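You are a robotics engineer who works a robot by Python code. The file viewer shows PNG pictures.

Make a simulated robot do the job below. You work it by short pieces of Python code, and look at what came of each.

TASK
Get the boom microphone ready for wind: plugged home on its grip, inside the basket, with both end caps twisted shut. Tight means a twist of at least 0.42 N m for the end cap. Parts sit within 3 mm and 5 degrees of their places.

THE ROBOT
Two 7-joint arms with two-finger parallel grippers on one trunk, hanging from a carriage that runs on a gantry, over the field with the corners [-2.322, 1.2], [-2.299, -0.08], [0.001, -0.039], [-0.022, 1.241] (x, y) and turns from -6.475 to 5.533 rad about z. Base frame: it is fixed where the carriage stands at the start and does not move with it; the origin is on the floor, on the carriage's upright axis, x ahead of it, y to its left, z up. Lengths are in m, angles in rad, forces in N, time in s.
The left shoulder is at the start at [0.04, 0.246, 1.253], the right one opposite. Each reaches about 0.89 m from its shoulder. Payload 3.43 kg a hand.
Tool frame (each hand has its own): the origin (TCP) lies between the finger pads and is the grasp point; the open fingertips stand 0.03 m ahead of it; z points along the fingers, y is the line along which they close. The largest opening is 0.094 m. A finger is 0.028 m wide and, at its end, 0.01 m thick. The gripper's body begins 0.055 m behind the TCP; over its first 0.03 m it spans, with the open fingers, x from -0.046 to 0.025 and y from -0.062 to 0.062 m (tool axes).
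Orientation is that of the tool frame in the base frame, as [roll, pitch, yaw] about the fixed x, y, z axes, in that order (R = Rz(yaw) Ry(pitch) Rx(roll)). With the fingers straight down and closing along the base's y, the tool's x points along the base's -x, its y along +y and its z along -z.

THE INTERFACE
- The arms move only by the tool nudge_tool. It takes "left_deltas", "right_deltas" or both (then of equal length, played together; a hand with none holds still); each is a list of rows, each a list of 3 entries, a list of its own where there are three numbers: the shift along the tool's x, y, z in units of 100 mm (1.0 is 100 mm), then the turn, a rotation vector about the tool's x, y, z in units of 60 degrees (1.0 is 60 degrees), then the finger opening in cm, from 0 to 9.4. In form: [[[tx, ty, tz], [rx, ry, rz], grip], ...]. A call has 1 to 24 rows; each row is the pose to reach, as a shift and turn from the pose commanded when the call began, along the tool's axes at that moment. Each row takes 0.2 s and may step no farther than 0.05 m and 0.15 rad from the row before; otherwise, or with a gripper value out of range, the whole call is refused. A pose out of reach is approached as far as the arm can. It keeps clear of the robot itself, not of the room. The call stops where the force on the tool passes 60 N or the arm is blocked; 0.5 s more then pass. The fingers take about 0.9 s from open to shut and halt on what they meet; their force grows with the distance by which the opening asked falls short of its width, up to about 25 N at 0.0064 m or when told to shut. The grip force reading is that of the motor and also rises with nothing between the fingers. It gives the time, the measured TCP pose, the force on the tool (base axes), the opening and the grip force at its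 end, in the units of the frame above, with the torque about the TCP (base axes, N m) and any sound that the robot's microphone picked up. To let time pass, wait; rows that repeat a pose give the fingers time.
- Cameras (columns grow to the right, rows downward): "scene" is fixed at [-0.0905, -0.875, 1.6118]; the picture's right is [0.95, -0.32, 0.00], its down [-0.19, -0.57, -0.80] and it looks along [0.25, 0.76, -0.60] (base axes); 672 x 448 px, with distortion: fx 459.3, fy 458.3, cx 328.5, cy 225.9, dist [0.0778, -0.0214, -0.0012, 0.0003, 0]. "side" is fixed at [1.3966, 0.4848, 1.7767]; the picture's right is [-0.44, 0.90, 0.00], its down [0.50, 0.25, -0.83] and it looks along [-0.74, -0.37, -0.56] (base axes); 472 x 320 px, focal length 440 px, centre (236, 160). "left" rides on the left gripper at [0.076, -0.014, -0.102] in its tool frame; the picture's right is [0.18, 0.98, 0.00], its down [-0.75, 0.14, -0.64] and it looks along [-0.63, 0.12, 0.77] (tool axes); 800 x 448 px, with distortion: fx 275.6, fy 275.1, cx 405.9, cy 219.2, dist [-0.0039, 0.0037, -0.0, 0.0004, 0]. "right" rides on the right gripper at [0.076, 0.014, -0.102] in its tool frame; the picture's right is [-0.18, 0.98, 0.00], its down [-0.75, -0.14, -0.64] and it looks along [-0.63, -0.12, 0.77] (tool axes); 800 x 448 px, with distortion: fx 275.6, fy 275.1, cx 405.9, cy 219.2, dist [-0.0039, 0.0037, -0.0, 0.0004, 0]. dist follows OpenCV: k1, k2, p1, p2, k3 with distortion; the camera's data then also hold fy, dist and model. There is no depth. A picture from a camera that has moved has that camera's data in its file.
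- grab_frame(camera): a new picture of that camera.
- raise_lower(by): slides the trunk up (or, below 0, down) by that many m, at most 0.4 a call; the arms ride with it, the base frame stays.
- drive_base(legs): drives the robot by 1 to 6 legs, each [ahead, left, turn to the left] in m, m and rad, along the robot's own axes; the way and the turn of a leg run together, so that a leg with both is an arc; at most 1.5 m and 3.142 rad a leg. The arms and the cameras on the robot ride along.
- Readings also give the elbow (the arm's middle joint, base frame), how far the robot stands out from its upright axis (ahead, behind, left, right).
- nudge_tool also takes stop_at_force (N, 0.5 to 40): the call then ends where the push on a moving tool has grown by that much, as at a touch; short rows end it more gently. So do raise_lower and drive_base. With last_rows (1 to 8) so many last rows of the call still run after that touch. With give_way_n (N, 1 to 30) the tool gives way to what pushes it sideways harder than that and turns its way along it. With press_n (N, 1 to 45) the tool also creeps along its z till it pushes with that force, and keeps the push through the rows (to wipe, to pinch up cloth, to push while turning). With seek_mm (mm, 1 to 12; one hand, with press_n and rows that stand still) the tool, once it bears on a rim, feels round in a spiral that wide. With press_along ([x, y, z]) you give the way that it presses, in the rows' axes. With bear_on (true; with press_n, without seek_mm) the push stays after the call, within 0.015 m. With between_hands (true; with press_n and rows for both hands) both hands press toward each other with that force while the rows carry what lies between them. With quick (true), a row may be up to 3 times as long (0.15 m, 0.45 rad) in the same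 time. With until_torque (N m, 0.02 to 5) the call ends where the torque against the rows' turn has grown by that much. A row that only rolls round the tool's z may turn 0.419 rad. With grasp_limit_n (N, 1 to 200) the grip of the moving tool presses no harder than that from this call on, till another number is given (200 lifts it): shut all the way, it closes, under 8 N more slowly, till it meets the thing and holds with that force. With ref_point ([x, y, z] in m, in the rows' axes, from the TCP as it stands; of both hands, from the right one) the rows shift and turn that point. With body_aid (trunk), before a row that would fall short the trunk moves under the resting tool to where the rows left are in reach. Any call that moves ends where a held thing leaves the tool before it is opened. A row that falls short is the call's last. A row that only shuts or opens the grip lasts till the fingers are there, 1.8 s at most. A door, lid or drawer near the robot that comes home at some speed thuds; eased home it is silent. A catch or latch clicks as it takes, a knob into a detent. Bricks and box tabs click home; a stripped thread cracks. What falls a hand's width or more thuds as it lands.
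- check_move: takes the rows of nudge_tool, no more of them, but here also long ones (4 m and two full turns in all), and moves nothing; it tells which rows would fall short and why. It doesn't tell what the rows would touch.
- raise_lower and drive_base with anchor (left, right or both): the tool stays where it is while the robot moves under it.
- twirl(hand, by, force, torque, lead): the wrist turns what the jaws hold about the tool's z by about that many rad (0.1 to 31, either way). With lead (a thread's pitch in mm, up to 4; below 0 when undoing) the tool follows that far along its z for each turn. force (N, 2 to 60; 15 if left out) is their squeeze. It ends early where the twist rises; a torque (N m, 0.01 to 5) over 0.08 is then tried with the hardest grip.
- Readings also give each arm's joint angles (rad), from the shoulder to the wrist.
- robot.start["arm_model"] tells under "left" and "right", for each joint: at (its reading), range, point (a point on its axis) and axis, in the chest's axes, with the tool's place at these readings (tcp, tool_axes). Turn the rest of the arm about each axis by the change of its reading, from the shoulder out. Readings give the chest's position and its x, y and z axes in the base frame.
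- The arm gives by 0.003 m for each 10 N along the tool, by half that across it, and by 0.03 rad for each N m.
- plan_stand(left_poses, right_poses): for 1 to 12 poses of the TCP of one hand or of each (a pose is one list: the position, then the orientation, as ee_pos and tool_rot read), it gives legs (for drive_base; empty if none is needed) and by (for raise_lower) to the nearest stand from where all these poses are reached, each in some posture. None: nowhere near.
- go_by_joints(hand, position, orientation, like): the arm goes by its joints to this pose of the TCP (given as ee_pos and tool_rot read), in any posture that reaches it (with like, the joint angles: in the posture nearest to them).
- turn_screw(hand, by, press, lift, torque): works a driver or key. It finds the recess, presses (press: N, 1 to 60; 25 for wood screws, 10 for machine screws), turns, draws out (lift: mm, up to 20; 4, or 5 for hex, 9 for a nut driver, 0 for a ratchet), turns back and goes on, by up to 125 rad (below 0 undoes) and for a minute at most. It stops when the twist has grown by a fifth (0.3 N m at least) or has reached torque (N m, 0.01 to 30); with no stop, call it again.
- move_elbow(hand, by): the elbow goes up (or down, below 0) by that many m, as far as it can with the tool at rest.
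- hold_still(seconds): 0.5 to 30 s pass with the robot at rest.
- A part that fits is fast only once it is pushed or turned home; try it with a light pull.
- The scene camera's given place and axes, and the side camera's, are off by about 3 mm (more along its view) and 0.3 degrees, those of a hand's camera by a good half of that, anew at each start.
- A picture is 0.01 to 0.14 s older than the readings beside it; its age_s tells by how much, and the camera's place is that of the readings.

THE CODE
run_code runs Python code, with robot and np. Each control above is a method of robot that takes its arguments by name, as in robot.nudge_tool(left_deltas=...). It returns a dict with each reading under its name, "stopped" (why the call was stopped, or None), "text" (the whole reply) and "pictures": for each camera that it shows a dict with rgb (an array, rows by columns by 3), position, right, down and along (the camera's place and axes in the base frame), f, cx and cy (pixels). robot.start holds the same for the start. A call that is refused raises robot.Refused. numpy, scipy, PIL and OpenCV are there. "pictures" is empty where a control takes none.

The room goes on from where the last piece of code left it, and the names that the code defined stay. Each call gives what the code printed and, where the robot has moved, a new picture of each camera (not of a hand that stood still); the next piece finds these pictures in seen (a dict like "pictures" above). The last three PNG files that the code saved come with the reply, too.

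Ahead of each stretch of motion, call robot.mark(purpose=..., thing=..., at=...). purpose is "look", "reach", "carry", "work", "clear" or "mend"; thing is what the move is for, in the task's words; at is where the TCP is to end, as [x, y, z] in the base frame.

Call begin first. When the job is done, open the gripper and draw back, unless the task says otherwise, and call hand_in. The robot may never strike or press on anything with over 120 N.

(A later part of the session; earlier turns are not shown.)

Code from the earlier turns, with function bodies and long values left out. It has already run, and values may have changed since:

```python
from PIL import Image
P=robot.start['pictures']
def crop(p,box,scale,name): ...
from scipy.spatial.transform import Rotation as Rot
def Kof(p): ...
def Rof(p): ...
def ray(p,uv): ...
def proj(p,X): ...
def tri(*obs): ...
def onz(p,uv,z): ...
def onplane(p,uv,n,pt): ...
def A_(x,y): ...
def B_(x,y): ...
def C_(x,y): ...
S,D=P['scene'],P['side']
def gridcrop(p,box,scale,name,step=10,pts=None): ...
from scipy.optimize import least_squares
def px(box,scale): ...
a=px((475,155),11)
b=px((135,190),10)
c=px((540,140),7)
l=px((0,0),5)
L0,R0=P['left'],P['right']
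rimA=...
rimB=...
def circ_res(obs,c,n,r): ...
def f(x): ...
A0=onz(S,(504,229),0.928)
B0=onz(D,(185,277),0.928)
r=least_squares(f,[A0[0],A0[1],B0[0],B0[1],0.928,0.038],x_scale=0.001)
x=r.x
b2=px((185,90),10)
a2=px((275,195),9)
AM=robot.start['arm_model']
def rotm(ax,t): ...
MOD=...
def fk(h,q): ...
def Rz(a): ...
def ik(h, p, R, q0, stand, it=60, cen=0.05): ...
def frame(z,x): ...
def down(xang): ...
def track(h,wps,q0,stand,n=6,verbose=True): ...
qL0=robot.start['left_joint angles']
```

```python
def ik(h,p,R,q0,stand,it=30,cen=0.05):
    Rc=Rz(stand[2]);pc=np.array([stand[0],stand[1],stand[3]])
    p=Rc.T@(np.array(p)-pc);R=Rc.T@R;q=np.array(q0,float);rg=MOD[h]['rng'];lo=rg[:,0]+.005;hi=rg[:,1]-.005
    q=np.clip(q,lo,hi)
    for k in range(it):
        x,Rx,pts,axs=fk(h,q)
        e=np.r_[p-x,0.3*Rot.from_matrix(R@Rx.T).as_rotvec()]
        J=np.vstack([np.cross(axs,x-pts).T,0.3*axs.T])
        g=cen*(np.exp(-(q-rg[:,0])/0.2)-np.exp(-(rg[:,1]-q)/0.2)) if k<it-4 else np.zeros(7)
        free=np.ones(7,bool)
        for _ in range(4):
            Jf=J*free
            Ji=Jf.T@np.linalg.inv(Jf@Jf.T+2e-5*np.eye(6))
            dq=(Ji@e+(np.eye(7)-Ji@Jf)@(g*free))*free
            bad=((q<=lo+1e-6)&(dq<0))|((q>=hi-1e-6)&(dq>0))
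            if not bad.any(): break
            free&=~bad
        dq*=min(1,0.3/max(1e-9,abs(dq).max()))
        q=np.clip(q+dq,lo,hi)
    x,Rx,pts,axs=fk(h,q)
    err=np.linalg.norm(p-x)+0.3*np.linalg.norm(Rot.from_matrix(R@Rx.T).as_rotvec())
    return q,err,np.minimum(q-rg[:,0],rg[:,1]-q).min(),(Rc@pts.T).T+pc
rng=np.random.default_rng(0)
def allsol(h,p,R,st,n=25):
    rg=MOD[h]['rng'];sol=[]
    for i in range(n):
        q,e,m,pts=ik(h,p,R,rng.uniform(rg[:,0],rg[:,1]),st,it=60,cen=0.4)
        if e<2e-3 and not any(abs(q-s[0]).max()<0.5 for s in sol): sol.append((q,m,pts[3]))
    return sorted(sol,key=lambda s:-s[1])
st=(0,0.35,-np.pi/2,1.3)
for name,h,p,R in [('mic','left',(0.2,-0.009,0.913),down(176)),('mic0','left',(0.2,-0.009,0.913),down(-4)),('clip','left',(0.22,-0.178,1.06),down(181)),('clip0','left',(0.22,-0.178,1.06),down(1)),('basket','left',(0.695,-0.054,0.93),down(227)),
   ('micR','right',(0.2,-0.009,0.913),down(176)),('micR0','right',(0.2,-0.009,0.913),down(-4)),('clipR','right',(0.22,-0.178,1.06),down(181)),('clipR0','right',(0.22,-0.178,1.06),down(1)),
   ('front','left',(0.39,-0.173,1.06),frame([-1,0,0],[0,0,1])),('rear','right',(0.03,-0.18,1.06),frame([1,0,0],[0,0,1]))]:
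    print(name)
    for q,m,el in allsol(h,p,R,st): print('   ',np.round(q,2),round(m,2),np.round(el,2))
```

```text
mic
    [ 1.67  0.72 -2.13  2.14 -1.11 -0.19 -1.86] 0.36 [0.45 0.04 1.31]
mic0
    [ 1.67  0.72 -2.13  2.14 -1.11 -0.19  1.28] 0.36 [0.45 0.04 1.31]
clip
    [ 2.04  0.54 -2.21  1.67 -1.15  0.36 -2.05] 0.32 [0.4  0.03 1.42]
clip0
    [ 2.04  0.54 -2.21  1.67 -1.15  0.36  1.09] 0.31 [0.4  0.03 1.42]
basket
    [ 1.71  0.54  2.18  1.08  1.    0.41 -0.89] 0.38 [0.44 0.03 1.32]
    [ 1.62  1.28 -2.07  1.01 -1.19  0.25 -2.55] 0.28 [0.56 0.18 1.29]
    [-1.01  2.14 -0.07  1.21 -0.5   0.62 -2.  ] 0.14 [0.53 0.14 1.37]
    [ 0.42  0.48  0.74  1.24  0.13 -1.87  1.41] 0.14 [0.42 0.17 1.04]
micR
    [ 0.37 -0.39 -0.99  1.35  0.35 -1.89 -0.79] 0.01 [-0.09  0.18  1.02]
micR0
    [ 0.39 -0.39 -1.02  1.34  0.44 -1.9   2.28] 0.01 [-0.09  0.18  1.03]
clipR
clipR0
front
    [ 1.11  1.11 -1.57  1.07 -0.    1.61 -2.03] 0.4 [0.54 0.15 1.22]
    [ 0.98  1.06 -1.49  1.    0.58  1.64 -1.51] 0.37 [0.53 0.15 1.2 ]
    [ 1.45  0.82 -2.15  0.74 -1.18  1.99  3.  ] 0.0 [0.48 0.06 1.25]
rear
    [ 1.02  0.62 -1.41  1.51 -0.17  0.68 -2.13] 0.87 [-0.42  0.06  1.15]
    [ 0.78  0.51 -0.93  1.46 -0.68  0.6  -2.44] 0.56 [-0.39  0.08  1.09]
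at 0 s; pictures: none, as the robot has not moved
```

```python
import time,itertools
def best_near(h,p,R,st,seed):
    q,e,m,pts=ik(h,p,R,seed,st,it=40,cen=0.5); return (m if e<2e-3 else -e),q
def zonly(h,p,z,st,seed):
    # best margin of joints 1-6 for a tool axis, roll left free
    best=(-9,None)
    for xa in ([0,0,1.],[0,0,-1.],[0,1.,0],[0,-1.,0]):
        if abs(np.dot(xa,z))>.9: xa=[xa[2],0,0]
        q,e,m,pts=ik(h,p,frame(z,xa),seed,st,it=35,cen=0.5)
        rg=MOD[h]['rng'];m=np.minimum(q-rg[:,0],rg[:,1]-q)[:6].min()
        s=m if e<2e-3 else -e
        if s>best[0]: best=(s,q)
        if e<2e-3: break
    return best
t0=time.time()
qLa=np.array([1.71,0.54,2.18,1.08,1.,0.41,-0.89]);qRa=np.array([-0.6,2.2,0.4,1.8,-0.9,0.4,1.5])
for hd in (-30,-60,-75,-90,-105,-120):
  for xy in ((0,0.15),(0,0.25),(0,0.35),(-0.12,0.25)):
    for zc in (1.25,1.42):
      st=(xy[0],xy[1],np.radians(hd),zc)
      Lr=[zonly('left',p,z,st,qLa)[0] for p,z in [((0.2,-0.009,0.913),[0,0,-1]),((0.22,-0.178,1.06),[0,0,-1]),((0.695,-0.054,0.93),[0,0,-1]),((0.39,-0.173,1.06),[-1,0,0])]]
      Rr=[zonly('right',p,z,st,qRa)[0] for p,z in [((0.2,-0.009,0.913),[0,0,-1]),((0.22,-0.178,1.06),[0,0,-1]),((-0.068,-0.227,0.94),[0,0,-1]),((0.03,-0.18,1.06),[1,0,0])]]
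      print(hd,xy,zc,'L mic,clip,bask,front',np.round(Lr,2),'R mic,clip,cap,rear',np.round(Rr,2))
print(time.time()-t0)
```

```text
-30 (0, 0.15) 1.25 L mic,clip,bask,front [-0.37 -0.34 -0.03 -0.13] R mic,clip,cap,rear [-0.15  0.07 -0.1  -0.05]
-30 (0, 0.15) 1.42 L mic,clip,bask,front [-0.36 -0.29 -0.08 -0.32] R mic,clip,cap,rear [-0.25 -0.03  0.16  0.14]
-30 (0, 0.25) 1.25 L mic,clip,bask,front [-0.46 -0.35 -0.14 -0.12] R mic,clip,cap,rear [-0.06  0.19  0.    0.04]
-30 (0, 0.25) 1.42 L mic,clip,bask,front [-0.27 -0.32 -0.14 -0.31] R mic,clip,cap,rear [-0.19  0.06  0.34  0.14]
-30 (0, 0.35) 1.25 L mic,clip,bask,front [-0.32 -0.39 -0.24 -0.24] R mic,clip,cap,rear [0.04 0.23 0.31 0.3 ]
-30 (0, 0.35) 1.42 L mic,clip,bask,front [-0.27 -0.37 -0.26 -0.35] R mic,clip,cap,rear [-0.13  0.1   0.6   0.14]
-30 (-0.12, 0.25) 1.25 L mic,clip,bask,front [-0.2  -0.22 -0.27 -0.36] R mic,clip,cap,rear [-0.13  0.    0.11  0.01]
-30 (-0.12, 0.25) 1.42 L mic,clip,bask,front [-0.16 -0.19 -0.29 -0.4 ] R mic,clip,cap,rear [-0.24 -0.06 -0.02  0.48]
-60 (0, 0.15) 1.25 L mic,clip,bask,front [-0.23 -0.28  0.38 -0.3 ] R mic,clip,cap,rear [-0.28 -0.16  0.02 -0.01]
-60 (0, 0.15) 1.42 L mic,clip,bask,front [-0.23 -0.22  0.43 -0.28] R mic,clip,cap,rear [-0.37 -0.04  0.26  0.41]
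-60 (0, 0.25) 1.25 L mic,clip,bask,front [-0.29 -0.15  0.34 -0.38] R mic,clip,cap,rear [-0.22 -0.14  0.24  0.19]
-60 (0, 0.25) 1.42 L mic,clip,bask,front [-0.26 -0.12  0.   -0.04] R mic,clip,cap,rear [ 0.29 -0.2   0.2   0.59]
-60 (0, 0.35) 1.25 L mic,clip,bask,front [-0.2  -0.08 -0.03 -0.04] R mic,clip,cap,rear [-0.18 -0.14  0.19  0.1 ]
-60 (0, 0.35) 1.42 L mic,clip,bask,front [-0.14 -0.04 -0.07 -0.12] R mic,clip,cap,rear [ 0.31 -0.2   0.22 -0.05]
-60 (-0.12, 0.25) 1.25 L mic,clip,bask,front [-0.17 -0.11 -0.06 -0.38] R mic,clip,cap,rear [-0.34 -0.27 -0.   -0.02]
-60 (-0.12, 0.25) 1.42 L mic,clip,bask,front [-0.14 -0.11 -0.11 -0.34] R mic,clip,cap,rear [-0.42 -0.33  0.21 -0.03]
-75 (0, 0.15) 1.25 L mic,clip,bask,front [-0.17 -0.19  0.43 -0.17] R mic,clip,cap,rear [-0.35 -0.27 -0.01  0.1 ]
-75 (0, 0.15) 1.42 L mic,clip,bask,front [-0.16 -0.19  0.43 -0.24] R mic,clip,cap,rear [-0.43 -0.33  0.21 -0.05]
-75 (0, 0.25) 1.25 L mic,clip,bask,front [-0.19 -0.17  0.4  -0.27] R mic,clip,cap,rear [-0.31 -0.26 -0.01 -0.01]
-75 (0, 0.25) 1.42 L mic,clip,bask,front [-0.19 -0.16  0.4  -0.27] R mic,clip,cap,rear [-0.4  -0.32  0.21 -0.06]
-75 (0, 0.35) 1.25 L mic,clip,bask,front [-0.21 -0.08  0.32 -0.33] R mic,clip,cap,rear [-0.29 -0.27 -0.05 -0.03]
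-75 (0, 0.35) 1.42 L mic,clip,bask,front [-0.17 -0.08 -0.02 -0.06] R mic,clip,cap,rear [-0.39 -0.34  0.28 -0.03]
-75 (-0.12, 0.25) 1.25 L mic,clip,bask,front [-0.07 -0.06 -0.01 -0.29] R mic,clip,cap,rear [-0.44 -0.4  -0.12 -0.08]
-75 (-0.12, 0.25) 1.42 L mic,clip,bask,front [-0.06 -0.05 -0.11 -0.32] R mic,clip,cap,rear [-0.5  -0.46  0.25 -0.02]
-90 (0, 0.15) 1.25 L mic,clip,bask,front [-0.15 -0.1   0.57  0.07] R mic,clip,cap,rear [-0.41 -0.37 -0.1  -0.06]
-90 (0, 0.15) 1.42 L mic,clip,bask,front [-0.11 -0.1   0.34 -0.07] R mic,clip,cap,rear [-0.48 -0.43 -0.02 -0.05]
-90 (0, 0.25) 1.25 L mic,clip,bask,front [-0.11 -0.09  0.45 -0.08] R mic,clip,cap,rear [-0.4  -0.39 -0.13 -0.07]
-90 (0, 0.25) 1.42 L mic,clip,bask,front [-0.12 -0.08  0.39 -0.23] R mic,clip,cap,rear [-0.47 -0.43 -0.24 -0.23]
-90 (0, 0.35) 1.25 L mic,clip,bask,front [-0.12 -0.04  0.39 -0.23] R mic,clip,cap,rear [-0.4  -0.41 -0.18 -0.12]
-90 (0, 0.35) 1.42 L mic,clip,bask,front [-0.1  -0.03  0.35 -0.29] R mic,clip,cap,rear [-0.47 -0.45 -0.28 -0.27]
-90 (-0.12, 0.25) 1.25 L mic,clip,bask,front [-0.    0.04  0.3  -0.12] R mic,clip,cap,rear [-0.52 -0.52 -0.25 -0.17]
-90 (-0.12, 0.25) 1.42 L mic,clip,bask,front [ 0.02  0.05 -0.04 -0.15] R mic,clip,cap,rear [-0.58 -0.56 -0.34 -0.3 ]
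-105 (0, 0.15) 1.25 L mic,clip,bask,front [-0.15 -0.06  0.63 -0.03] R mic,clip,cap,rear [-0.47 -0.46 -0.2  -0.13]
-105 (0, 0.15) 1.42 L mic,clip,bask,front [-0.07 -0.01  0.5  -0.  ] R mic,clip,cap,rear [-0.53 -0.5  -0.3  -0.05]
-105 (0, 0.25) 1.25 L mic,clip,bask,front [-0.08  0.01  0.68 -0.04] R mic,clip,cap,rear [-0.45 -0.48 -0.25 -0.17]
-105 (0, 0.25) 1.42 L mic,clip,bask,front [-0.05  0.02  0.14  0.05] R mic,clip,cap,rear [-0.53 -0.53 -0.34 -0.31]
-105 (0, 0.35) 1.25 L mic,clip,bask,front [-0.03  0.06  0.52 -0.04] R mic,clip,cap,rear [-0.48 -0.52 -0.32 -0.23]
-105 (0, 0.35) 1.42 L mic,clip,bask,front [-0.02  0.07  0.31 -0.08] R mic,clip,cap,rear [-0.55 -0.56 -0.4  -0.36]
-105 (-0.12, 0.25) 1.25 L mic,clip,bask,front [-0.04  0.22  0.59 -0.02] R mic,clip,cap,rear [-0.58 -0.62 -0.38 -0.26]
-105 (-0.12, 0.25) 1.42 L mic,clip,bask,front [ 0.17  0.29  0.25 -0.01] R mic,clip,cap,rear [-0.64 -0.66 -0.44 -0.38]
-120 (0, 0.15) 1.25 L mic,clip,bask,front [-0.13 -0.11  0.32 -0.09] R mic,clip,cap,rear [-0.51 -0.54 -0.3  -0.21]
-120 (0, 0.15) 1.42 L mic,clip,bask,front [-0.04 -0.03  0.7   0.  ] R mic,clip,cap,rear [-0.57 -0.57 -0.39 -0.34]
-120 (0, 0.25) 1.25 L mic,clip,bask,front [-0.11 -0.    0.46 -0.1 ] R mic,clip,cap,rear [-0.52 -0.63 -0.38 -0.28]
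-120 (0, 0.25) 1.42 L mic,clip,bask,front [-0.    0.15  0.65  0.04] R mic,clip,cap,rear [-0.59 -0.61 -0.45 -0.39]
-120 (0, 0.35) 1.25 L mic,clip,bask,front [-0.03  0.25  0.57 -0.05] R mic,clip,cap,rear [-0.56 -0.62 -0.45 -0.35]
-120 (0, 0.35) 1.42 L mic,clip,bask,front [0.11 0.31 0.52 0.02] R mic,clip,cap,rear [-0.62 -0.66 -0.51 -0.46]
-120 (-0.12, 0.25) 1.25 L mic,clip,bask,front [-0.06  0.11  0.22 -0.16] R mic,clip,cap,rear [-0.64 -0.69 -0.48 -0.36]
-120 (-0.12, 0.25) 1.42 L mic,clip,bask,front [ 0.16  0.26 -0.01 -0.06] R mic,clip,cap,rear [-0.7  -0.73 -0.53 -0.47]
53.54400944709778
at 0 s; pictures: none, as the robot has not moved
```

```python
def multi(h,p,z,st,seeds):
    rs=[zonly(h,p,z,st,s) for s in seeds]; return max(rs,key=lambda r:r[0])
sUp=np.array([1.7,0.7,-2.1,1.8,-1.1,0.1,0]);sDn=np.array([0.5,0.4,-0.6,1.3,0,-1.5,0]);sH=np.array([1.05,0.8,-1.5,1.3,0,1.0,0])
t0=time.time()
for hd in (-80,-90,-100,-110):
  for xy in ((0,0.2),(0,0.3),(-0.06,0.3)):
    for zc in (1.25,1.4,1.55):
      st=(xy[0],xy[1],np.radians(hd),zc)
      T=[((0.2,-0.009,0.913),[0,0,-1]),((0.22,-0.178,1.06),[0,0,-1]),((0.695,-0.054,0.93),[0,0,-1]),((-0.029,-0.061,0.94),[0,0,-1])]
      Lu=[zonly('left',p,z,st,sUp)[0] for p,z in T]
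      Ld=[zonly('left',p,z,st,sDn)[0] for p,z in T]
      Lf=zonly('left',(0.39,-0.173,1.06),[-1,0,0],st,sH)[0]
      Rr=[zonly('right',(-0.068,-0.227,0.94),[0,0,-1],st,s)[0] for s in (sUp,sDn)]+[zonly('right',(0.03,-0.18,1.06),[1,0,0],st,sH)[0]]
      print(hd,xy,zc,'Lup',np.round(Lu,2),'Ldn',np.round(Ld,2),'front %.2f'%Lf,'R',np.round(Rr,2))
print(time.time()-t0)
```

```text
-80 (0, 0.2) 1.25 Lup [-0.01  0.36  0.09  0.22] Ldn [-0.05 -0.21 -0.04 -0.12] front 0.52 R [ 0.38 -0.12  0.27]
-80 (0, 0.2) 1.4 Lup [0.34 0.38 0.51 0.23] Ldn [ 0.3  -0.06  0.27  0.16] front 0.44 R [0.42 0.14 0.62]
-80 (0, 0.2) 1.55 Lup [0.67 0.43 0.61 0.35] Ldn [0.77 0.24 0.51 0.42] front 0.11 R [0.56 0.33 0.7 ]
-80 (0, 0.3) 1.25 Lup [0.27 0.36 0.2  0.25] Ldn [-0.07 -0.17  0.01 -0.08] front 0.44 R [ 0.37 -0.09  0.57]
-80 (0, 0.3) 1.4 Lup [0.41 0.39 0.47 0.24] Ldn [ 0.24 -0.03  0.45  0.2 ] front 0.28 R [0.43 0.2  0.73]
-80 (0, 0.3) 1.55 Lup [ 0.6   0.43 -0.02  0.25] Ldn [ 0.61  0.29 -0.02  0.27] front -0.06 R [0.57 0.29 0.76]
-80 (-0.06, 0.3) 1.25 Lup [0.26 0.31 0.21 0.4 ] Ldn [-0.07 -0.17  0.11 -0.11] front 0.25 R [ 0.39 -0.07  0.63]
-80 (-0.06, 0.3) 1.4 Lup [0.42 0.37 0.2  0.38] Ldn [ 0.24 -0.04  0.52  0.17] front -0.00 R [0.42 0.22 0.74]
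-80 (-0.06, 0.3) 1.55 Lup [ 0.64  0.44 -0.09  0.4 ] Ldn [ 0.63  0.29 -0.08  0.37] front -0.10 R [0.45 0.26 0.76]
-90 (0, 0.2) 1.25 Lup [-0.05  0.24  0.31  0.34] Ldn [-0.05 -0.21 -0.06 -0.16] front 0.54 R [ 0.42 -0.11  0.4 ]
-90 (0, 0.2) 1.4 Lup [0.25 0.33 0.63 0.35] Ldn [ 0.22 -0.06  0.25  0.16] front 0.48 R [0.42 0.16 0.69]
-90 (0, 0.2) 1.55 Lup [0.73 0.44 0.74 0.4 ] Ldn [0.72 0.24 0.54 0.5 ] front 0.24 R [0.53 0.29 0.65]
-90 (0, 0.3) 1.25 Lup [0.13 0.29 0.09 0.41] Ldn [-0.06 -0.22 -0.02 -0.09] front 0.49 R [ 0.39 -0.06  0.73]
-90 (0, 0.3) 1.4 Lup [0.41 0.35 0.52 0.38] Ldn [ 0.26 -0.05  0.35  0.17] front 0.35 R [0.41 0.25 0.7 ]
-90 (0, 0.3) 1.55 Lup [0.66 0.45 0.3  0.41] Ldn [0.64 0.26 0.38 0.37] front -0.04 R [0.29 0.24 0.67]
-90 (-0.06, 0.3) 1.25 Lup [0.12 0.23 0.14 0.44] Ldn [-0.06 -0.19  0.06 -0.09] front 0.30 R [ 0.39 -0.04  0.77]
-90 (-0.06, 0.3) 1.4 Lup [0.43 0.33 0.55 0.4 ] Ldn [ 0.27 -0.05  0.57  0.16] front 0.16 R [0.38 0.2  0.71]
-90 (-0.06, 0.3) 1.55 Lup [ 0.72  0.45 -0.06  0.47] Ldn [ 0.65  0.26 -0.06  0.45] front -0.07 R [-0.01  0.18  0.54]
-100 (0, 0.2) 1.25 Lup [-0.09  0.09  0.5   0.24] Ldn [-0.08 -0.2  -0.05 -0.11] front 0.51 R [ 0.43 -0.08  0.54]
-100 (0, 0.2) 1.4 Lup [0.18 0.21 0.58 0.37] Ldn [ 0.15 -0.06  0.24  0.16] front 0.47 R [0.4  0.19 0.67]
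-100 (0, 0.2) 1.55 Lup [0.66 0.45 0.74 0.43] Ldn [0.6  0.26 0.48 0.56] front 0.27 R [0.36 0.24 0.61]
-100 (0, 0.3) 1.25 Lup [0.   0.19 0.33 0.44] Ldn [-0.05 -0.22 -0.03 -0.11] front 0.49 R [ 0.33 -0.02  0.75]
-100 (0, 0.3) 1.4 Lup [0.36 0.3  0.67 0.4 ] Ldn [ 0.3  -0.06  0.32  0.16] front 0.38 R [0.27 0.14 0.67]
-100 (0, 0.3) 1.55 Lup [0.74 0.46 0.53 0.47] Ldn [0.66 0.24 0.46 0.45] front -0.02 R [-0.04  0.08  0.4 ]
-100 (-0.06, 0.3) 1.25 Lup [0.   0.11 0.16 0.33] Ldn [-0.05 -0.2   0.03 -0.1 ] front 0.28 R [0.18 0.   0.75]
-100 (-0.06, 0.3) 1.4 Lup [0.35 0.26 0.68 0.41] Ldn [ 0.3  -0.07  0.51  0.16] front 0.20 R [0.08 0.06 0.62]
-100 (-0.06, 0.3) 1.55 Lup [ 0.76  0.47 -0.04  0.51] Ldn [ 0.65  0.24 -0.04  0.5 ] front -0.06 R [-0.05 -0.05  0.11]
-110 (0, 0.2) 1.25 Lup [-0.12 -0.02  0.31  0.12] Ldn [-0.12 -0.2  -0.06 -0.1 ] front 0.46 R [ 0.27 -0.06  0.68]
-110 (0, 0.2) 1.4 Lup [0.12 0.09 0.25 0.37] Ldn [ 0.11 -0.06  0.24  0.18] front 0.23 R [0.25 0.2  0.64]
-110 (0, 0.2) 1.55 Lup [0.61 0.42 0.73 0.47] Ldn [0.48 0.28 0.47 0.6 ] front 0.25 R [0.1  0.16 0.49]
-110 (0, 0.3) 1.25 Lup [-0.04  0.02  0.52  0.32] Ldn [-0.05 -0.21 -0.03 -0.13] front 0.42 R [0.07 0.01 0.65]
-110 (0, 0.3) 1.4 Lup [0.27 0.22 0.52 0.4 ] Ldn [ 0.24 -0.07  0.31  0.16] front 0.35 R [-0.02  0.02  0.51]
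-110 (0, 0.3) 1.55 Lup [0.74 0.48 0.62 0.51] Ldn [0.64 0.24 0.47 0.5 ] front 0.00 R [-0.08 -0.1  -0.02]
-110 (-0.06, 0.3) 1.25 Lup [-0.04 -0.02  0.53  0.19] Ldn [-0.05 -0.21  0.03 -0.12] front 0.29 R [-0.02 -0.05  0.52]
-110 (-0.06, 0.3) 1.4 Lup [0.27 0.16 0.64 0.39] Ldn [ 0.26 -0.07  0.5   0.17] front 0.18 R [-0.14 -0.11  0.38]
-110 (-0.06, 0.3) 1.55 Lup [ 0.74  0.51 -0.03  0.55] Ldn [ 0.6   0.24 -0.03  0.53] front -0.06 R [-0.12 -0.16 -0.04]
28.23281216621399
at 0 s; pictures: none, as the robot has not moved
```

```python
last=robot.start
def pose(h,r=None):
    r=r or last
    return np.array(r[h+'_ee_pos']),Rot.from_euler('xyz',r[h+'_tool_rot']).as_matrix()
def eul(R): return Rot.from_matrix(R).as_euler('xyz').tolist()
def stand_now():
    c=last['chest position'];return (c[0],c[1],last['robot x, y, heading'][2],c[2])
def show(r,hands=('left','right')):
    global last
    last=r
    print('t',r['t'],'stopped',r['stopped'])
    for h in hands:
        print(h,'pos',r[h+'_ee_pos'],'rot',r[h+'_tool_rot'],'F',r[h+'_ft_force'],'T',r[h+'_torque'],'gap',r[h+'_finger_gap'],r[h+'_finger_force'],'q',r[h+'_joint angles'])
    known=('t:','left_','right_','trunk travel','robot x','stands out','chest')
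    for ln in r['text'].split('\n'):
        if not ln.startswith(known): print('  >',ln)
    print('chest',r['chest position'],r['robot x, y, heading'])
robot.mark(purpose='reach',thing='microphone',at=[0.38,-0.29,1.445])
show(robot.raise_lower(by=0.165))
th=np.radians(-88);ch=np.array([-0.012,0.255])
v=rotm([0,0,1.],-th/2)[:2,:2]@ch*(th/2)/np.sin(th/2)
print(v)
show(robot.drive_base(legs=[[float(v[0]),float(v[1]),float(th)]]))
```

```text
t 2.6 stopped None
left pos [0.5393, 0.3803, 1.4422] rot [-3.141, 0.003, 3.141] F [-0.2, -0.3, 0.5] T [0.01, 0.0, -0.01] gap 0.0939 0.1 q [2.449, -0.089, 2.257, 1.206, 1.468, 0.998, -2.419]
right pos [0.3696, -0.3872, 1.4004] rot [-3.141, 0.0, 3.14] F [1.1, -0.4, 0.5] T [-0.01, -0.01, -0.04] gap 0.0937 0.0 q [-0.066, 2.332, 0.384, 2.025, -1.408, 0.791, 2.272]
chest [0.0001, 0.0009, 1.4162] [-0.0015, -0.0005, -0.001]
[-0.2054  0.1936]
t 6.8 stopped None
left pos [0.3791, -0.2792, 1.4428] rot [3.141, 0.001, 1.588] F [-0.4, -0.7, -0.2] T [0.02, 0.01, 0.0] gap 0.0939 0.1 q [2.449, -0.089, 2.257, 1.206, 1.468, 1.0, -2.417]
right pos [-0.39, -0.1209, 1.4012] rot [-3.14, -0.001, 1.586] F [-0.3, 0.0, 0.8] T [0.0, 0.03, 0.01] gap 0.0937 0.2 q [-0.065, 2.334, 0.384, 2.025, -1.408, 0.791, 2.272]
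  > cut short: leg 1
chest [-0.0093, 0.2527, 1.4153] [-0.0081, 0.2531, -1.557]
at 7 s; pictures: scene, right, left, side
```

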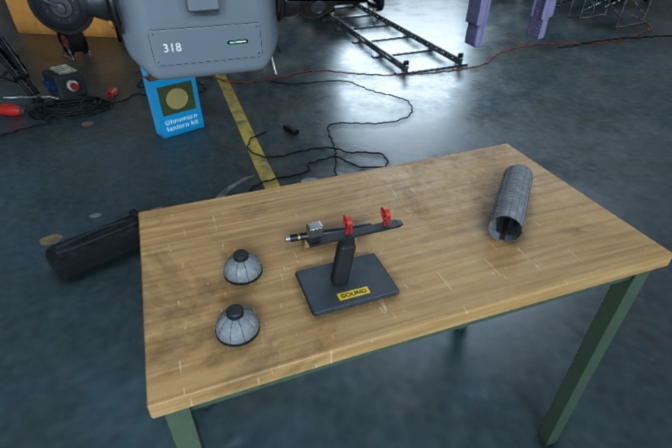

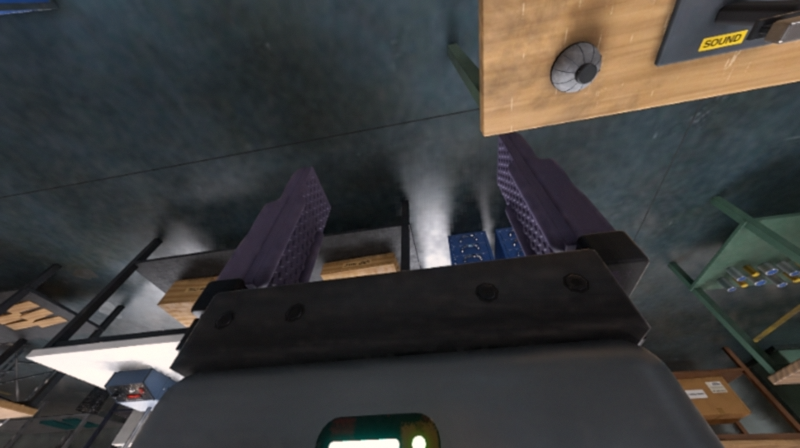

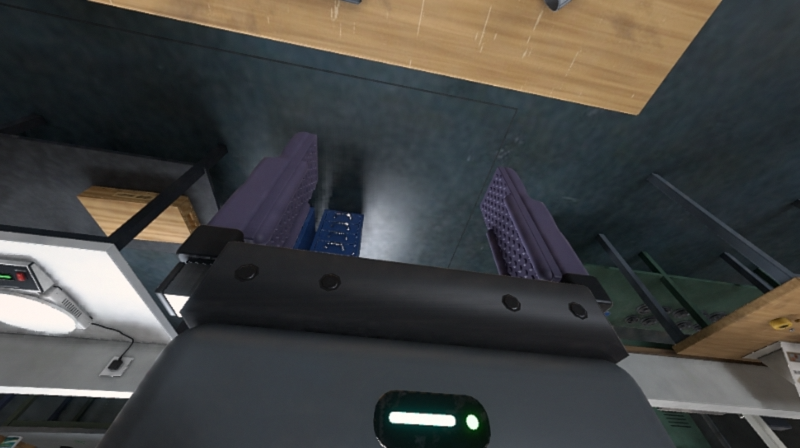

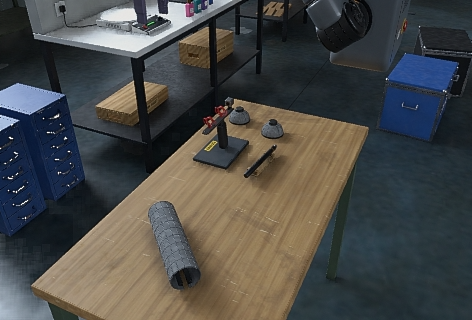

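```python
def grab(cam,n=1):
    ps=[]
    for i in range(n):
        r=robot.grab_frame(camera=cam); ps.append(r['pictures'][cam])
    p=dict(ps[-1]); p['rgb']=np.mean([q['rgb'] for q in ps],0).round().astype(np.uint8); return p
S1=grab('scene',6);D1=grab('side',6)
print(np.abs(S1['rgb'].astype(int)-seen['scene']['rgb']).mean())
CAM={'left':(np.array([0.076,-0.014,-0.102]),),'right':(np.array([0.076,0.014,-0.102]),)}
HC={}
for h in ('left','right'):
    p,R=pose(h);c=seen[h]
    HC[h]=(R.T@(c['position']-p),Rof(c)@R);print(h,HC[h])
def vcam(h,p,R):
    c=dict(seen[h]) if h in seen else dict(P[h]);c['position']=np.array(p)+R@HC[h][0];M=HC[h][1]@R.T;c['right'],c['down'],c['along']=M;return c
KP={'sock':(0.112,-0.179,1.06),'c1':(0.182,-0.178,1.06),'c2':(0.266,-0.177,1.06),'tip':(0.305,-0.176,1.035),'plug':(0.089,-0.001,0.913),'micf':(0.311,-0.017,0.913)}
def simview(h,p,R,name,kp=KP):
    from PIL import ImageDraw
    c=vcam(h,p,R);im=Image.fromarray(P[h]['rgb']);d=ImageDraw.Draw(im)
    for k,X in kp.items():
        u,v=proj(c,X)[0];d.ellipse([u-4,v-4,u+4,v+4],fill=(255,0,0));d.text((u+6,v),k,fill=(255,255,0))
    im.save(name)
simview('left',(0.19,-0.15,1.19),down(178),'a.png')
simview('left',(0.31,-0.15,1.17),down(0),'b.png')
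st=stand_now()
for q,m,el in allsol('left',(0.19,-0.15,1.19),down(178),st): print('   ',np.round(q,2),round(m,2),np.round(el,2))
for q,m,el in allsol('left',(0.31,-0.15,1.17),down(0),st): print('  0',np.round(q,2),round(m,2),np.round(el,2))
gridcrop(D1,(195,90,245,140),20,'c.png')
```

```text
0.6230358028628118
left (array([ 0.0764, -0.0125, -0.1032]), array([[ 0.1834,  0.9831, -0.0001],
       [-0.7528,  0.1404, -0.6432],
       [-0.6323,  0.118 ,  0.7657]]))
right (array([ 0.0766,  0.0132, -0.1029]), array([[-0.1838,  0.9829, -0.0032],
       [-0.7523, -0.1427, -0.6432],
       [-0.6328, -0.1158,  0.7657]]))
    [ 2.17  0.66 -2.18  2.16 -1.14  0.27 -1.78] 0.33 [ 0.43 -0.02  1.56]
    [-0.91  2.51  0.89  2.17 -1.07  0.29 -1.76] 0.06 [ 0.42 -0.02  1.58]
  0 [-0.74  2.3   0.55  2.15 -1.02  0.26  1.09] 0.27 [0.48 0.04 1.57]
  0 [ 2.17  1.   -2.25  2.12 -1.27  0.18  1.03] 0.19 [0.51 0.04 1.51]
  0 [ 2.37 -0.4   2.54  2.17  0.71  0.32  1.58] 0.01 [ 0.13 -0.03  1.63]
at 7 s; pictures: a.png, b.png, c.png
```

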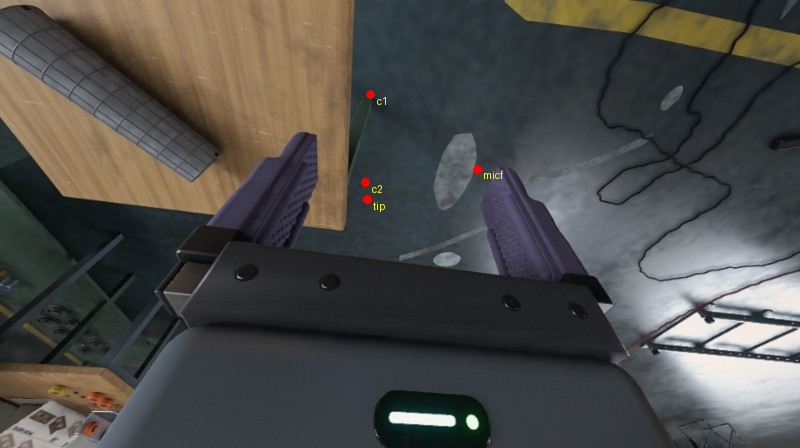

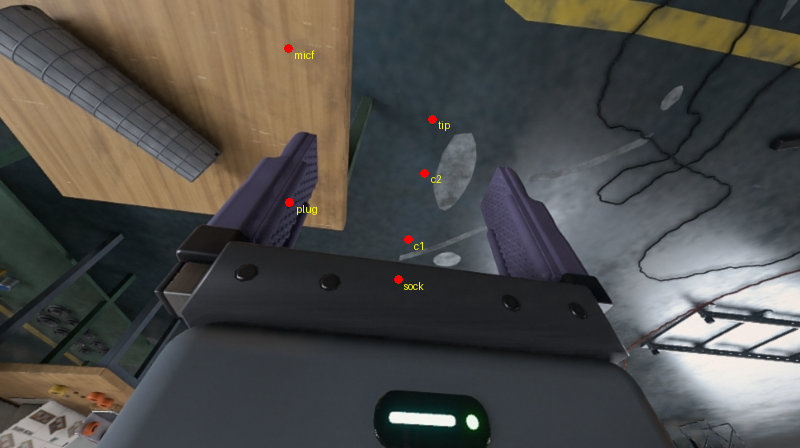

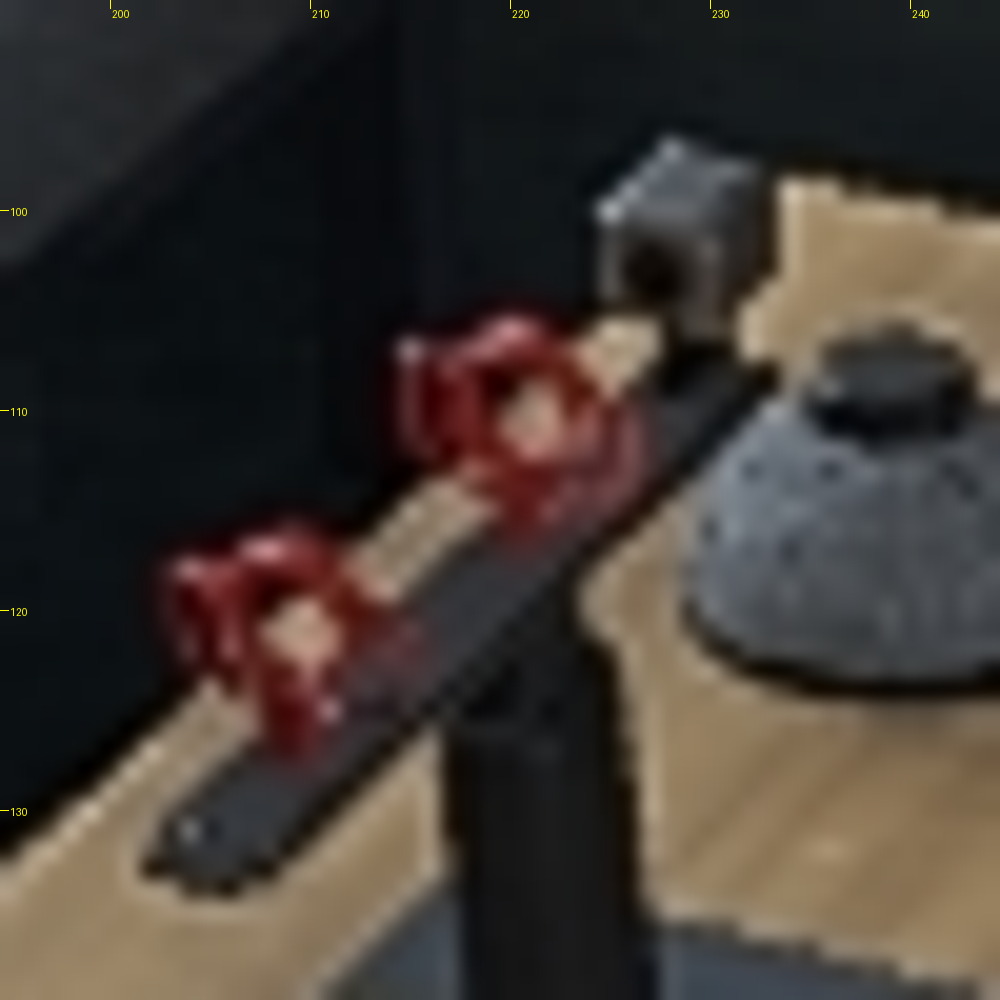

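```python
R1=rotm([0,1.,0],np.radians(12))@down(8);p1=np.array([0.36,-0.14,1.18]);print(R1)
simview('left',p1,R1,'a.png')
sols=allsol('left',p1,R1,st,40)
for q,m,el in sols: print('  0',np.round(q,2),round(m,2),np.round(el,2))
def wfk(h,q,st):
    Rc=Rz(st[2]);pc=np.array([st[0],st[1],st[3]]);x,R,pts,_=fk(h,q);return Rc@x+pc,Rc@R,(Rc@pts.T).T+pc
q0=np.array(last['left_joint angles'])
for q,m,el in sols:
    print(np.round(q,2))
    for s in np.linspace(0,1,7):
        x,R,pts=wfk('left',q0+(q-q0)*s,st);print('   ',np.round(x,2),np.round(R[:,2],2),np.round(pts[3],2))
def rows_from(h,wps,base=None):
    p,R=base or pose(h)
    return [[(R.T@(np.array(w[0])-p)*10).tolist(),(Rot.from_matrix(R.T@w[1]).as_rotvec()/(np.pi/3)).tolist(),float(w[2])] for w in wps]
r=robot.check_move(left_deltas=rows_from('left',[(p1,R1,9.4),((0.29,-0.015,1.0),down(-4),5),((0.29,-0.015,0.925),down(-4),5)]))
print(r['text'])
```

```text
[[ 0.9686  0.1361 -0.2079]
 [ 0.1392 -0.9903  0.    ]
 [-0.2059 -0.0289 -0.9781]]
  0 [-0.5   2.11  0.27  2.09 -0.92  0.41  0.98] 0.42 [0.53 0.11 1.56]
  0 [ 2.29 -0.18  2.33  2.09  0.96  0.4   1.57] 0.22 [ 0.2  -0.05  1.62]
  0 [ 2.17  1.28 -2.19  2.05 -1.32  0.28  0.88] 0.14 [0.56 0.11 1.47]
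[-0.5   2.11  0.27  2.09 -0.92  0.41  0.98]
    [ 0.38 -0.28  1.44] [ 0. -0. -1.] [ 0.23 -0.02  1.66]
    [ 0.65 -0.08  1.2 ] [ 0.03  0.43 -0.9 ] [ 0.36 -0.08  1.52]
    [0.78 0.32 1.28] [ 0.04  0.94 -0.35] [ 0.47 -0.03  1.39]
    [0.68 0.44 1.68] [-0.23  0.8   0.56] [0.54 0.09 1.34]
    [0.46 0.09 1.89] [-0.63 -0.15  0.76] [0.58 0.19 1.39]
    [ 0.31 -0.24  1.59] [-0.7  -0.69 -0.19] [0.57 0.19 1.49]
    [ 0.36 -0.14  1.18] [-0.21  0.   -0.98] [0.53 0.11 1.56]
[ 2.29 -0.18  2.33  2.09  0.96  0.4   1.57]
    [ 0.38 -0.28  1.44] [ 0. -0. -1.] [ 0.23 -0.02  1.66]
    [ 0.37 -0.27  1.39] [-0.1   0.01 -1.  ] [ 0.23 -0.02  1.66]
    [ 0.37 -0.26  1.35] [-0.17  0.   -0.99] [ 0.22 -0.03  1.65]
    [ 0.36 -0.24  1.3 ] [-0.22 -0.01 -0.98] [ 0.22 -0.03  1.64]
    [ 0.36 -0.22  1.26] [-0.24 -0.01 -0.97] [ 0.21 -0.04  1.64]
    [ 0.36 -0.18  1.22] [-0.23 -0.01 -0.97] [ 0.21 -0.05  1.63]
    [ 0.36 -0.14  1.18] [-0.21  0.   -0.98] [ 0.2  -0.05  1.62]
[ 2.17  1.28 -2.19  2.05 -1.32  0.28  0.88]
    [ 0.38 -0.28  1.44] [ 0. -0. -1.] [ 0.23 -0.02  1.66]
    [ 0.73 -0.05  1.5 ] [ 0.43  0.13 -0.89] [ 0.32 -0.    1.66]
    [0.74 0.35 1.69] [ 0.45  0.77 -0.45] [0.38 0.02 1.65]
    [0.39 0.46 1.93] [-0.3   0.94  0.17] [0.43 0.03 1.63]
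    [0.09 0.11 1.94] [-0.95  0.13  0.28] [0.48 0.05 1.59]
    [ 0.15 -0.24  1.59] [-0.75 -0.53 -0.4 ] [0.52 0.07 1.54]
    [ 0.36 -0.14  1.18] [-0.21 -0.   -0.98] [0.56 0.11 1.47]
left hand would fall short: row 1, 2, 3 (row 1: joint 5, 7 at its end (1 is at the shoulder); short by 0.228 m and 1.117 rad; another posture of the arm reaches the last pose; with body_aid the robot looks for a place from which the rows are in reach)
at 7 s; pictures: scene, side, a.png
```

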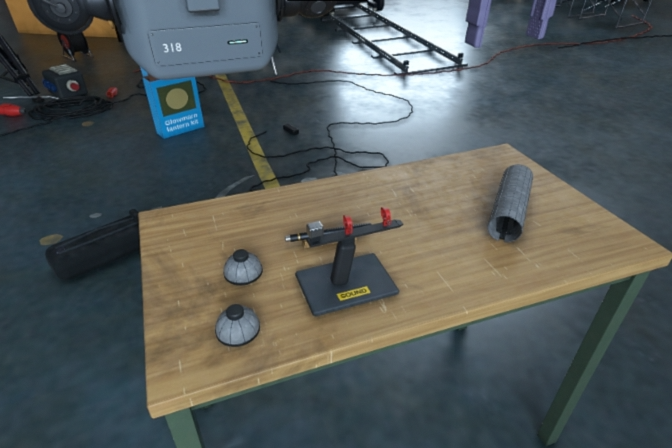

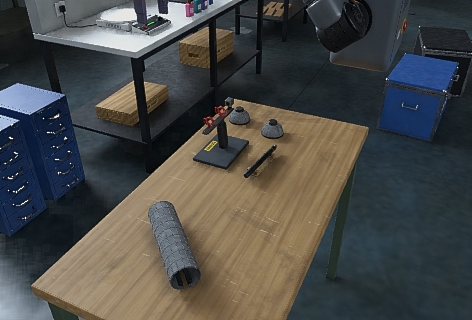

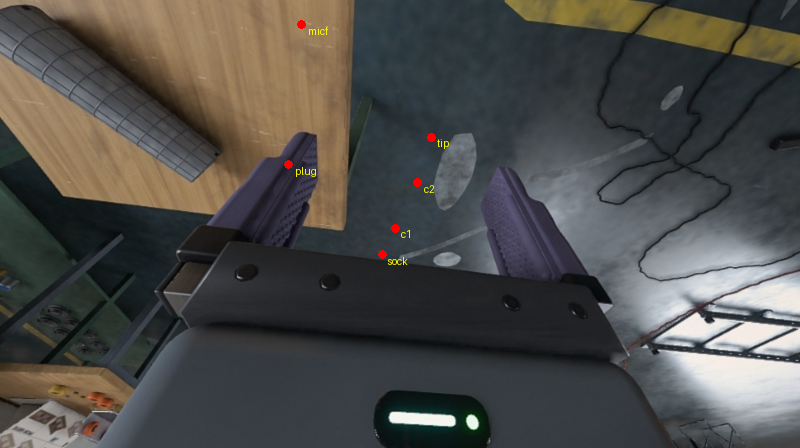

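```python
R1=down(75);p1=np.array([0.37,-0.075,1.15])
simview('left',p1,R1,'a.png')
sols=allsol('left',p1,R1,st,40)
for q,m,el in sols: print('  ',np.round(q,2),round(m,2),np.round(el,2))
qn=[s[0] for s in sols if s[0][2]<0 and s[0][1]<1.57][0]
track('left',[('pre',(0.29,-0.015,1.0),down(176)),('mic',(0.29,-0.015,0.925),down(176)),('up',(0.40,-0.1,1.07),down(180)),('ring',(0.49,-0.172,1.07),down(181)),('home',(0.31,-0.177,1.07),down(181)),('up',(0.35,-0.177,1.15),down(181)),('basket',(0.695,-0.054,0.93),down(227)),('rail0',(0.47,-0.175,1.06),down(181)),('rail1',(0.21,-0.178,1.06),down(181))],qn,st);
```

```text
[-0.44  2.11  0.17  2.32 -1.01  0.14  2.25] 0.19 [0.53 0.12 1.56]
   [ 2.33 -0.26  2.4   2.34  0.68  0.19  2.59] 0.14 [ 0.17 -0.04  1.63]
   [ 2.19  1.35 -2.25  2.3  -1.43  0.05  2.2 ] 0.03 [0.56 0.13 1.46]
pre        err 0.136 marg 0.00 [-0.53  0.39  0.25  2.27 -1.46 -1.11  3.  ] elb [0.37 0.35 1.13]
mic        err 0.126 marg 0.00 [-0.4   0.37  0.14  2.05 -1.46 -1.17  3.  ] elb [0.36 0.31 1.11]
up         err 0.181 marg 0.00 [-0.3   0.96  0.31  1.92 -1.46 -0.47  3.  ] elb [0.52 0.25 1.23]
ring       err 0.173 marg 0.00 [ 0.73  1.21 -0.76  1.35 -1.46 -0.16  3.  ] elb [0.55 0.11 1.33]
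home       err 0.217 marg 0.00 [ 0.05  0.38  0.12  1.83 -1.46 -1.2   3.  ] elb [0.37 0.17 1.1 ]
up         err 0.259 marg 0.00 [ 1.52  1.09 -1.63  1.31 -1.46  0.26  3.  ] elb [0.53 0.04 1.4 ]
basket     err 0.237 marg 0.00 [ 0.22  0.68  0.9   0.86 -1.41 -1.36  2.73] elb [0.47 0.15 1.18]
rail0      err 0.042 marg 0.00 [ 0.21  0.04  0.58  1.84 -0.18 -2.    1.15] elb [0.27 0.12 1.09]
rail1      err 0.065 marg 0.00 [-0.05 -0.08  0.01  2.07 -0.18 -2.    1.73] elb [0.21 0.2  1.08]
at 7 s; pictures: a.png
```

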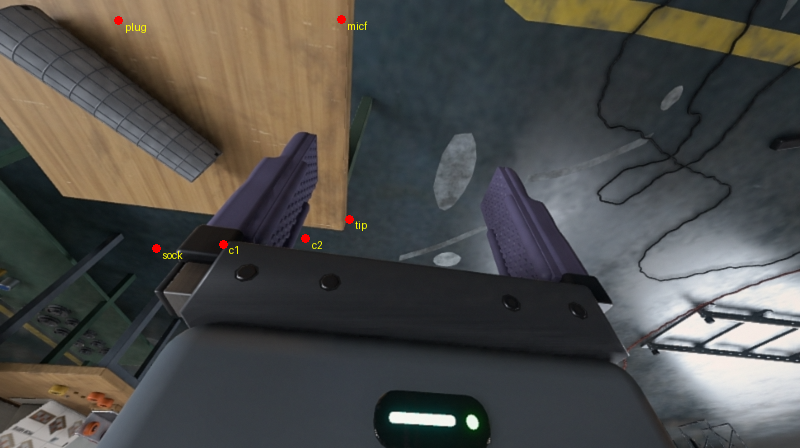

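```python
R1=rotm([0,1.,0],np.radians(17))@down(8);p1=np.array([0.335,-0.145,1.16])
simview('left',p1,R1,'a.png')
sols=allsol('left',p1,R1,st,40)
for q,m,el in sols: print('  ',np.round(q,2),round(m,2),np.round(el,2))
qn=ik('left',p1,R1,[2.1,1.0,-2.2,2.0,-1.2,0.2,1.0],st,it=40,cen=0.3);print(qn[:3]);qn=qn[0]
track('left',[('pre',(0.29,-0.015,1.0),down(-4)),('mic',(0.29,-0.015,0.925),down(-4)),('up',(0.40,-0.1,1.07),down(0)),('ring',(0.49,-0.172,1.07),down(1)),('home',(0.31,-0.177,1.07),down(1)),('up',(0.35,-0.177,1.15),down(1)),('basket',(0.695,-0.054,0.93),down(47)),('rail0',(0.47,-0.175,1.06),down(1)),('rail1',(0.21,-0.178,1.06),down(1)),('up',(0.21,-0.178,1.15),down(1)),('capup',(-0.029,-0.061,1.12),down(0)),('cap',(-0.029,-0.061,0.95),down(0)),('cap2',(0.1,-0.0,1.05),down(0)),('cap3',(0.42,-0.05,1.06),frame([-1,0,-1],[1,0,-1])),('front',(0.42,-0.173,1.06),frame([-1,0,0],[0,0,-1]))],qn,st);
```

```text
[-0.6   2.1   0.32  2.08 -0.83  0.41  1.  ] 0.43 [0.53 0.09 1.55]
   [ 2.01  1.28 -2.09  2.04 -1.24  0.29  0.89] 0.23 [0.56 0.1  1.45]
   [ 2.23 -0.17  2.36  2.06  1.03  0.36  1.6 ] 0.21 [ 0.21 -0.06  1.61]
(array([ 2.02  ,  1.2832, -2.0935,  2.044 , -1.2327,  0.2896,  0.8948]), np.float64(6.788492004760003e-16), np.float64(0.2333706425981561))
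pre        err 0.000 marg 0.19 [ 1.47  1.16 -2.08  2.32 -1.13 -0.43  0.99] elb [0.54 0.06 1.38]
mic        err 0.000 marg 0.22 [ 1.15  1.11 -1.94  2.13 -0.98 -0.54  0.8 ] elb [0.53 0.06 1.33]
up         err 0.000 marg 0.16 [ 1.7   1.35 -1.99  2.08 -1.3  -0.12  0.69] elb [0.56 0.12 1.42]
ring       err 0.000 marg 0.18 [ 1.79  1.26 -2.1   1.66 -1.24  0.04  0.39] elb [0.55 0.09 1.43]
home       err 0.000 marg 0.23 [ 1.8   0.95 -2.13  1.93 -1.17 -0.01  0.95] elb [0.5  0.   1.45]
up         err 0.000 marg 0.19 [ 2.09  1.04 -2.24  1.97 -1.28  0.15  0.88] elb [0.52 0.04 1.49]
basket     err 0.000 marg 0.18 [ 1.21  1.38 -1.97  1.11 -0.84  0.24  0.65] elb [0.57 0.14 1.37]
rail0      err 0.000 marg 0.21 [ 1.66  1.24 -1.97  1.68 -1.26 -0.    0.43] elb [0.55 0.08 1.42]
rail1      err 0.000 marg 0.24 [ 1.76  0.69 -2.12  1.94 -1.12 -0.01  1.21] elb [ 0.44 -0.06  1.45]
up         err 0.000 marg 0.32 [ 2.04  0.69 -2.18  2.04 -1.15  0.19  1.29] elb [ 0.44 -0.04  1.52]
capup      err 0.000 marg 0.35 [ 1.96  0.01 -2.01  2.07 -1.02  0.14  2.  ] elb [ 0.22 -0.1   1.53]
cap        err 0.000 marg 0.38 [ 1.44 -0.01 -2.11  1.76 -1.07 -0.22  1.73] elb [ 0.21 -0.12  1.36]
cap2       err 0.000 marg 0.13 [ 1.74  0.32 -2.15  2.38 -1.08 -0.26  1.93] elb [ 0.33 -0.11  1.45]
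cap3       err 0.000 marg 0.06 [ 1.35  1.62 -1.84  1.79 -0.97  0.68  0.17] elb [0.58 0.21 1.4 ]
front      err 0.000 marg 0.25 [ 1.03  1.06 -1.78  0.93 -0.54  1.75  0.31] elb [0.52 0.06 1.31]
at 7 s; pictures: a.png
```

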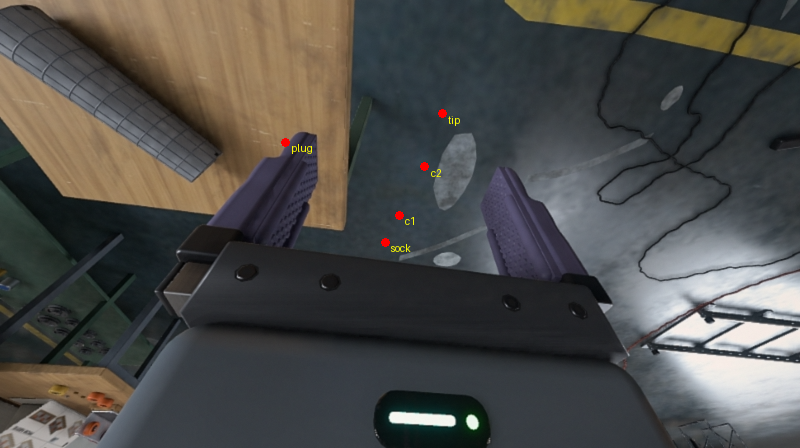

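```python
R1=rotm([0,1.,0],np.radians(20))@down(6);p1=np.array([0.33,-0.145,1.16])
qn=ik('left',p1,R1,qn,st,it=40,cen=0.3)[0]
robot.mark(purpose='reach',thing='microphone',at=p1.tolist())
try:
    show(robot.go_by_joints(hand='left',position=p1.tolist(),orientation=eul(R1),like=qn.tolist()))
except robot.Refused as e: print('refused',e)
```

```text
t 17.7 stopped None
left pos [0.3294, -0.1446, 1.1593] rot [-3.104, 0.344, 0.111] F [0.2, 0.7, 0.5] T [-0.01, -0.01, 0.04] gap 0.0939 0.0 q [1.871, 1.309, -1.929, 2.028, -1.248, 0.302, 0.838]
right pos [-0.3903, -0.1208, 1.4013] rot [-3.14, -0.001, 1.586] F [0.0, 0.7, 0.9] T [0.01, -0.02, -0.01] gap 0.0937 0.0 q [-0.065, 2.334, 0.384, 2.023, -1.41, 0.792, 2.272]
chest [-0.0095, 0.2527, 1.4151] [-0.0081, 0.2532, -1.557]
at 18 s; pictures: scene, left, side
```

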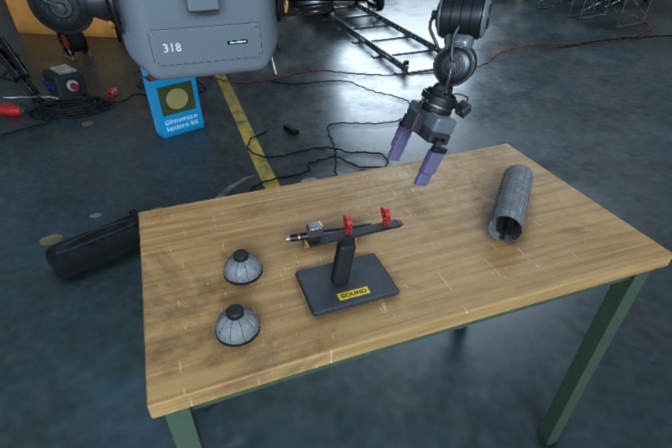

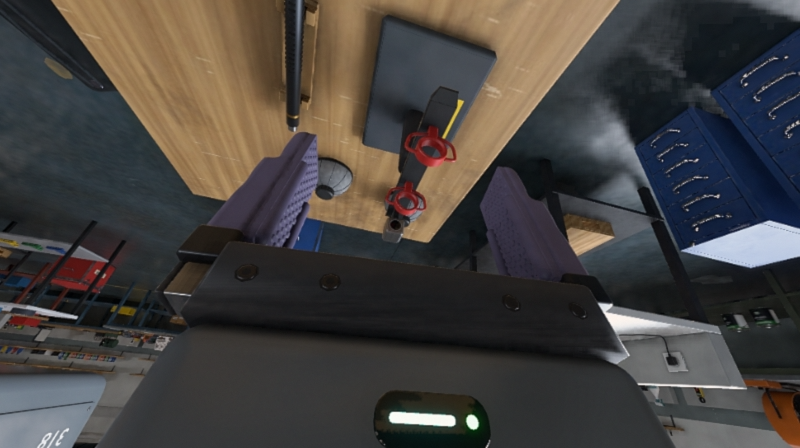

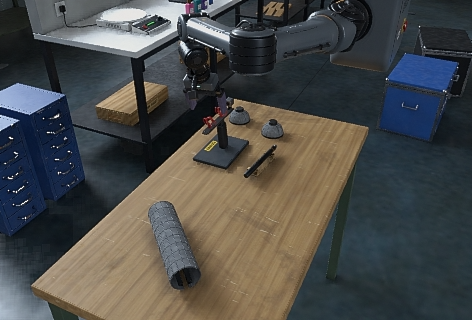

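```python
L1=grab('left',4);S2=grab('scene',3);D2=grab('side',3)
def bright(p,g=0.6):
    q=dict(p);q['rgb']=(255*(p['rgb']/255.)**g).astype(np.uint8);return q
gridcrop(bright(L1),(395,80,475,180),12,'a.png')
gridcrop(bright(L1),(370,170,440,250),14,'b.png')
gridcrop(bright(L1),(260,0,360,210),6,'c.png')
```

```text
at 18 s; pictures: a.png, b.png, c.png
```

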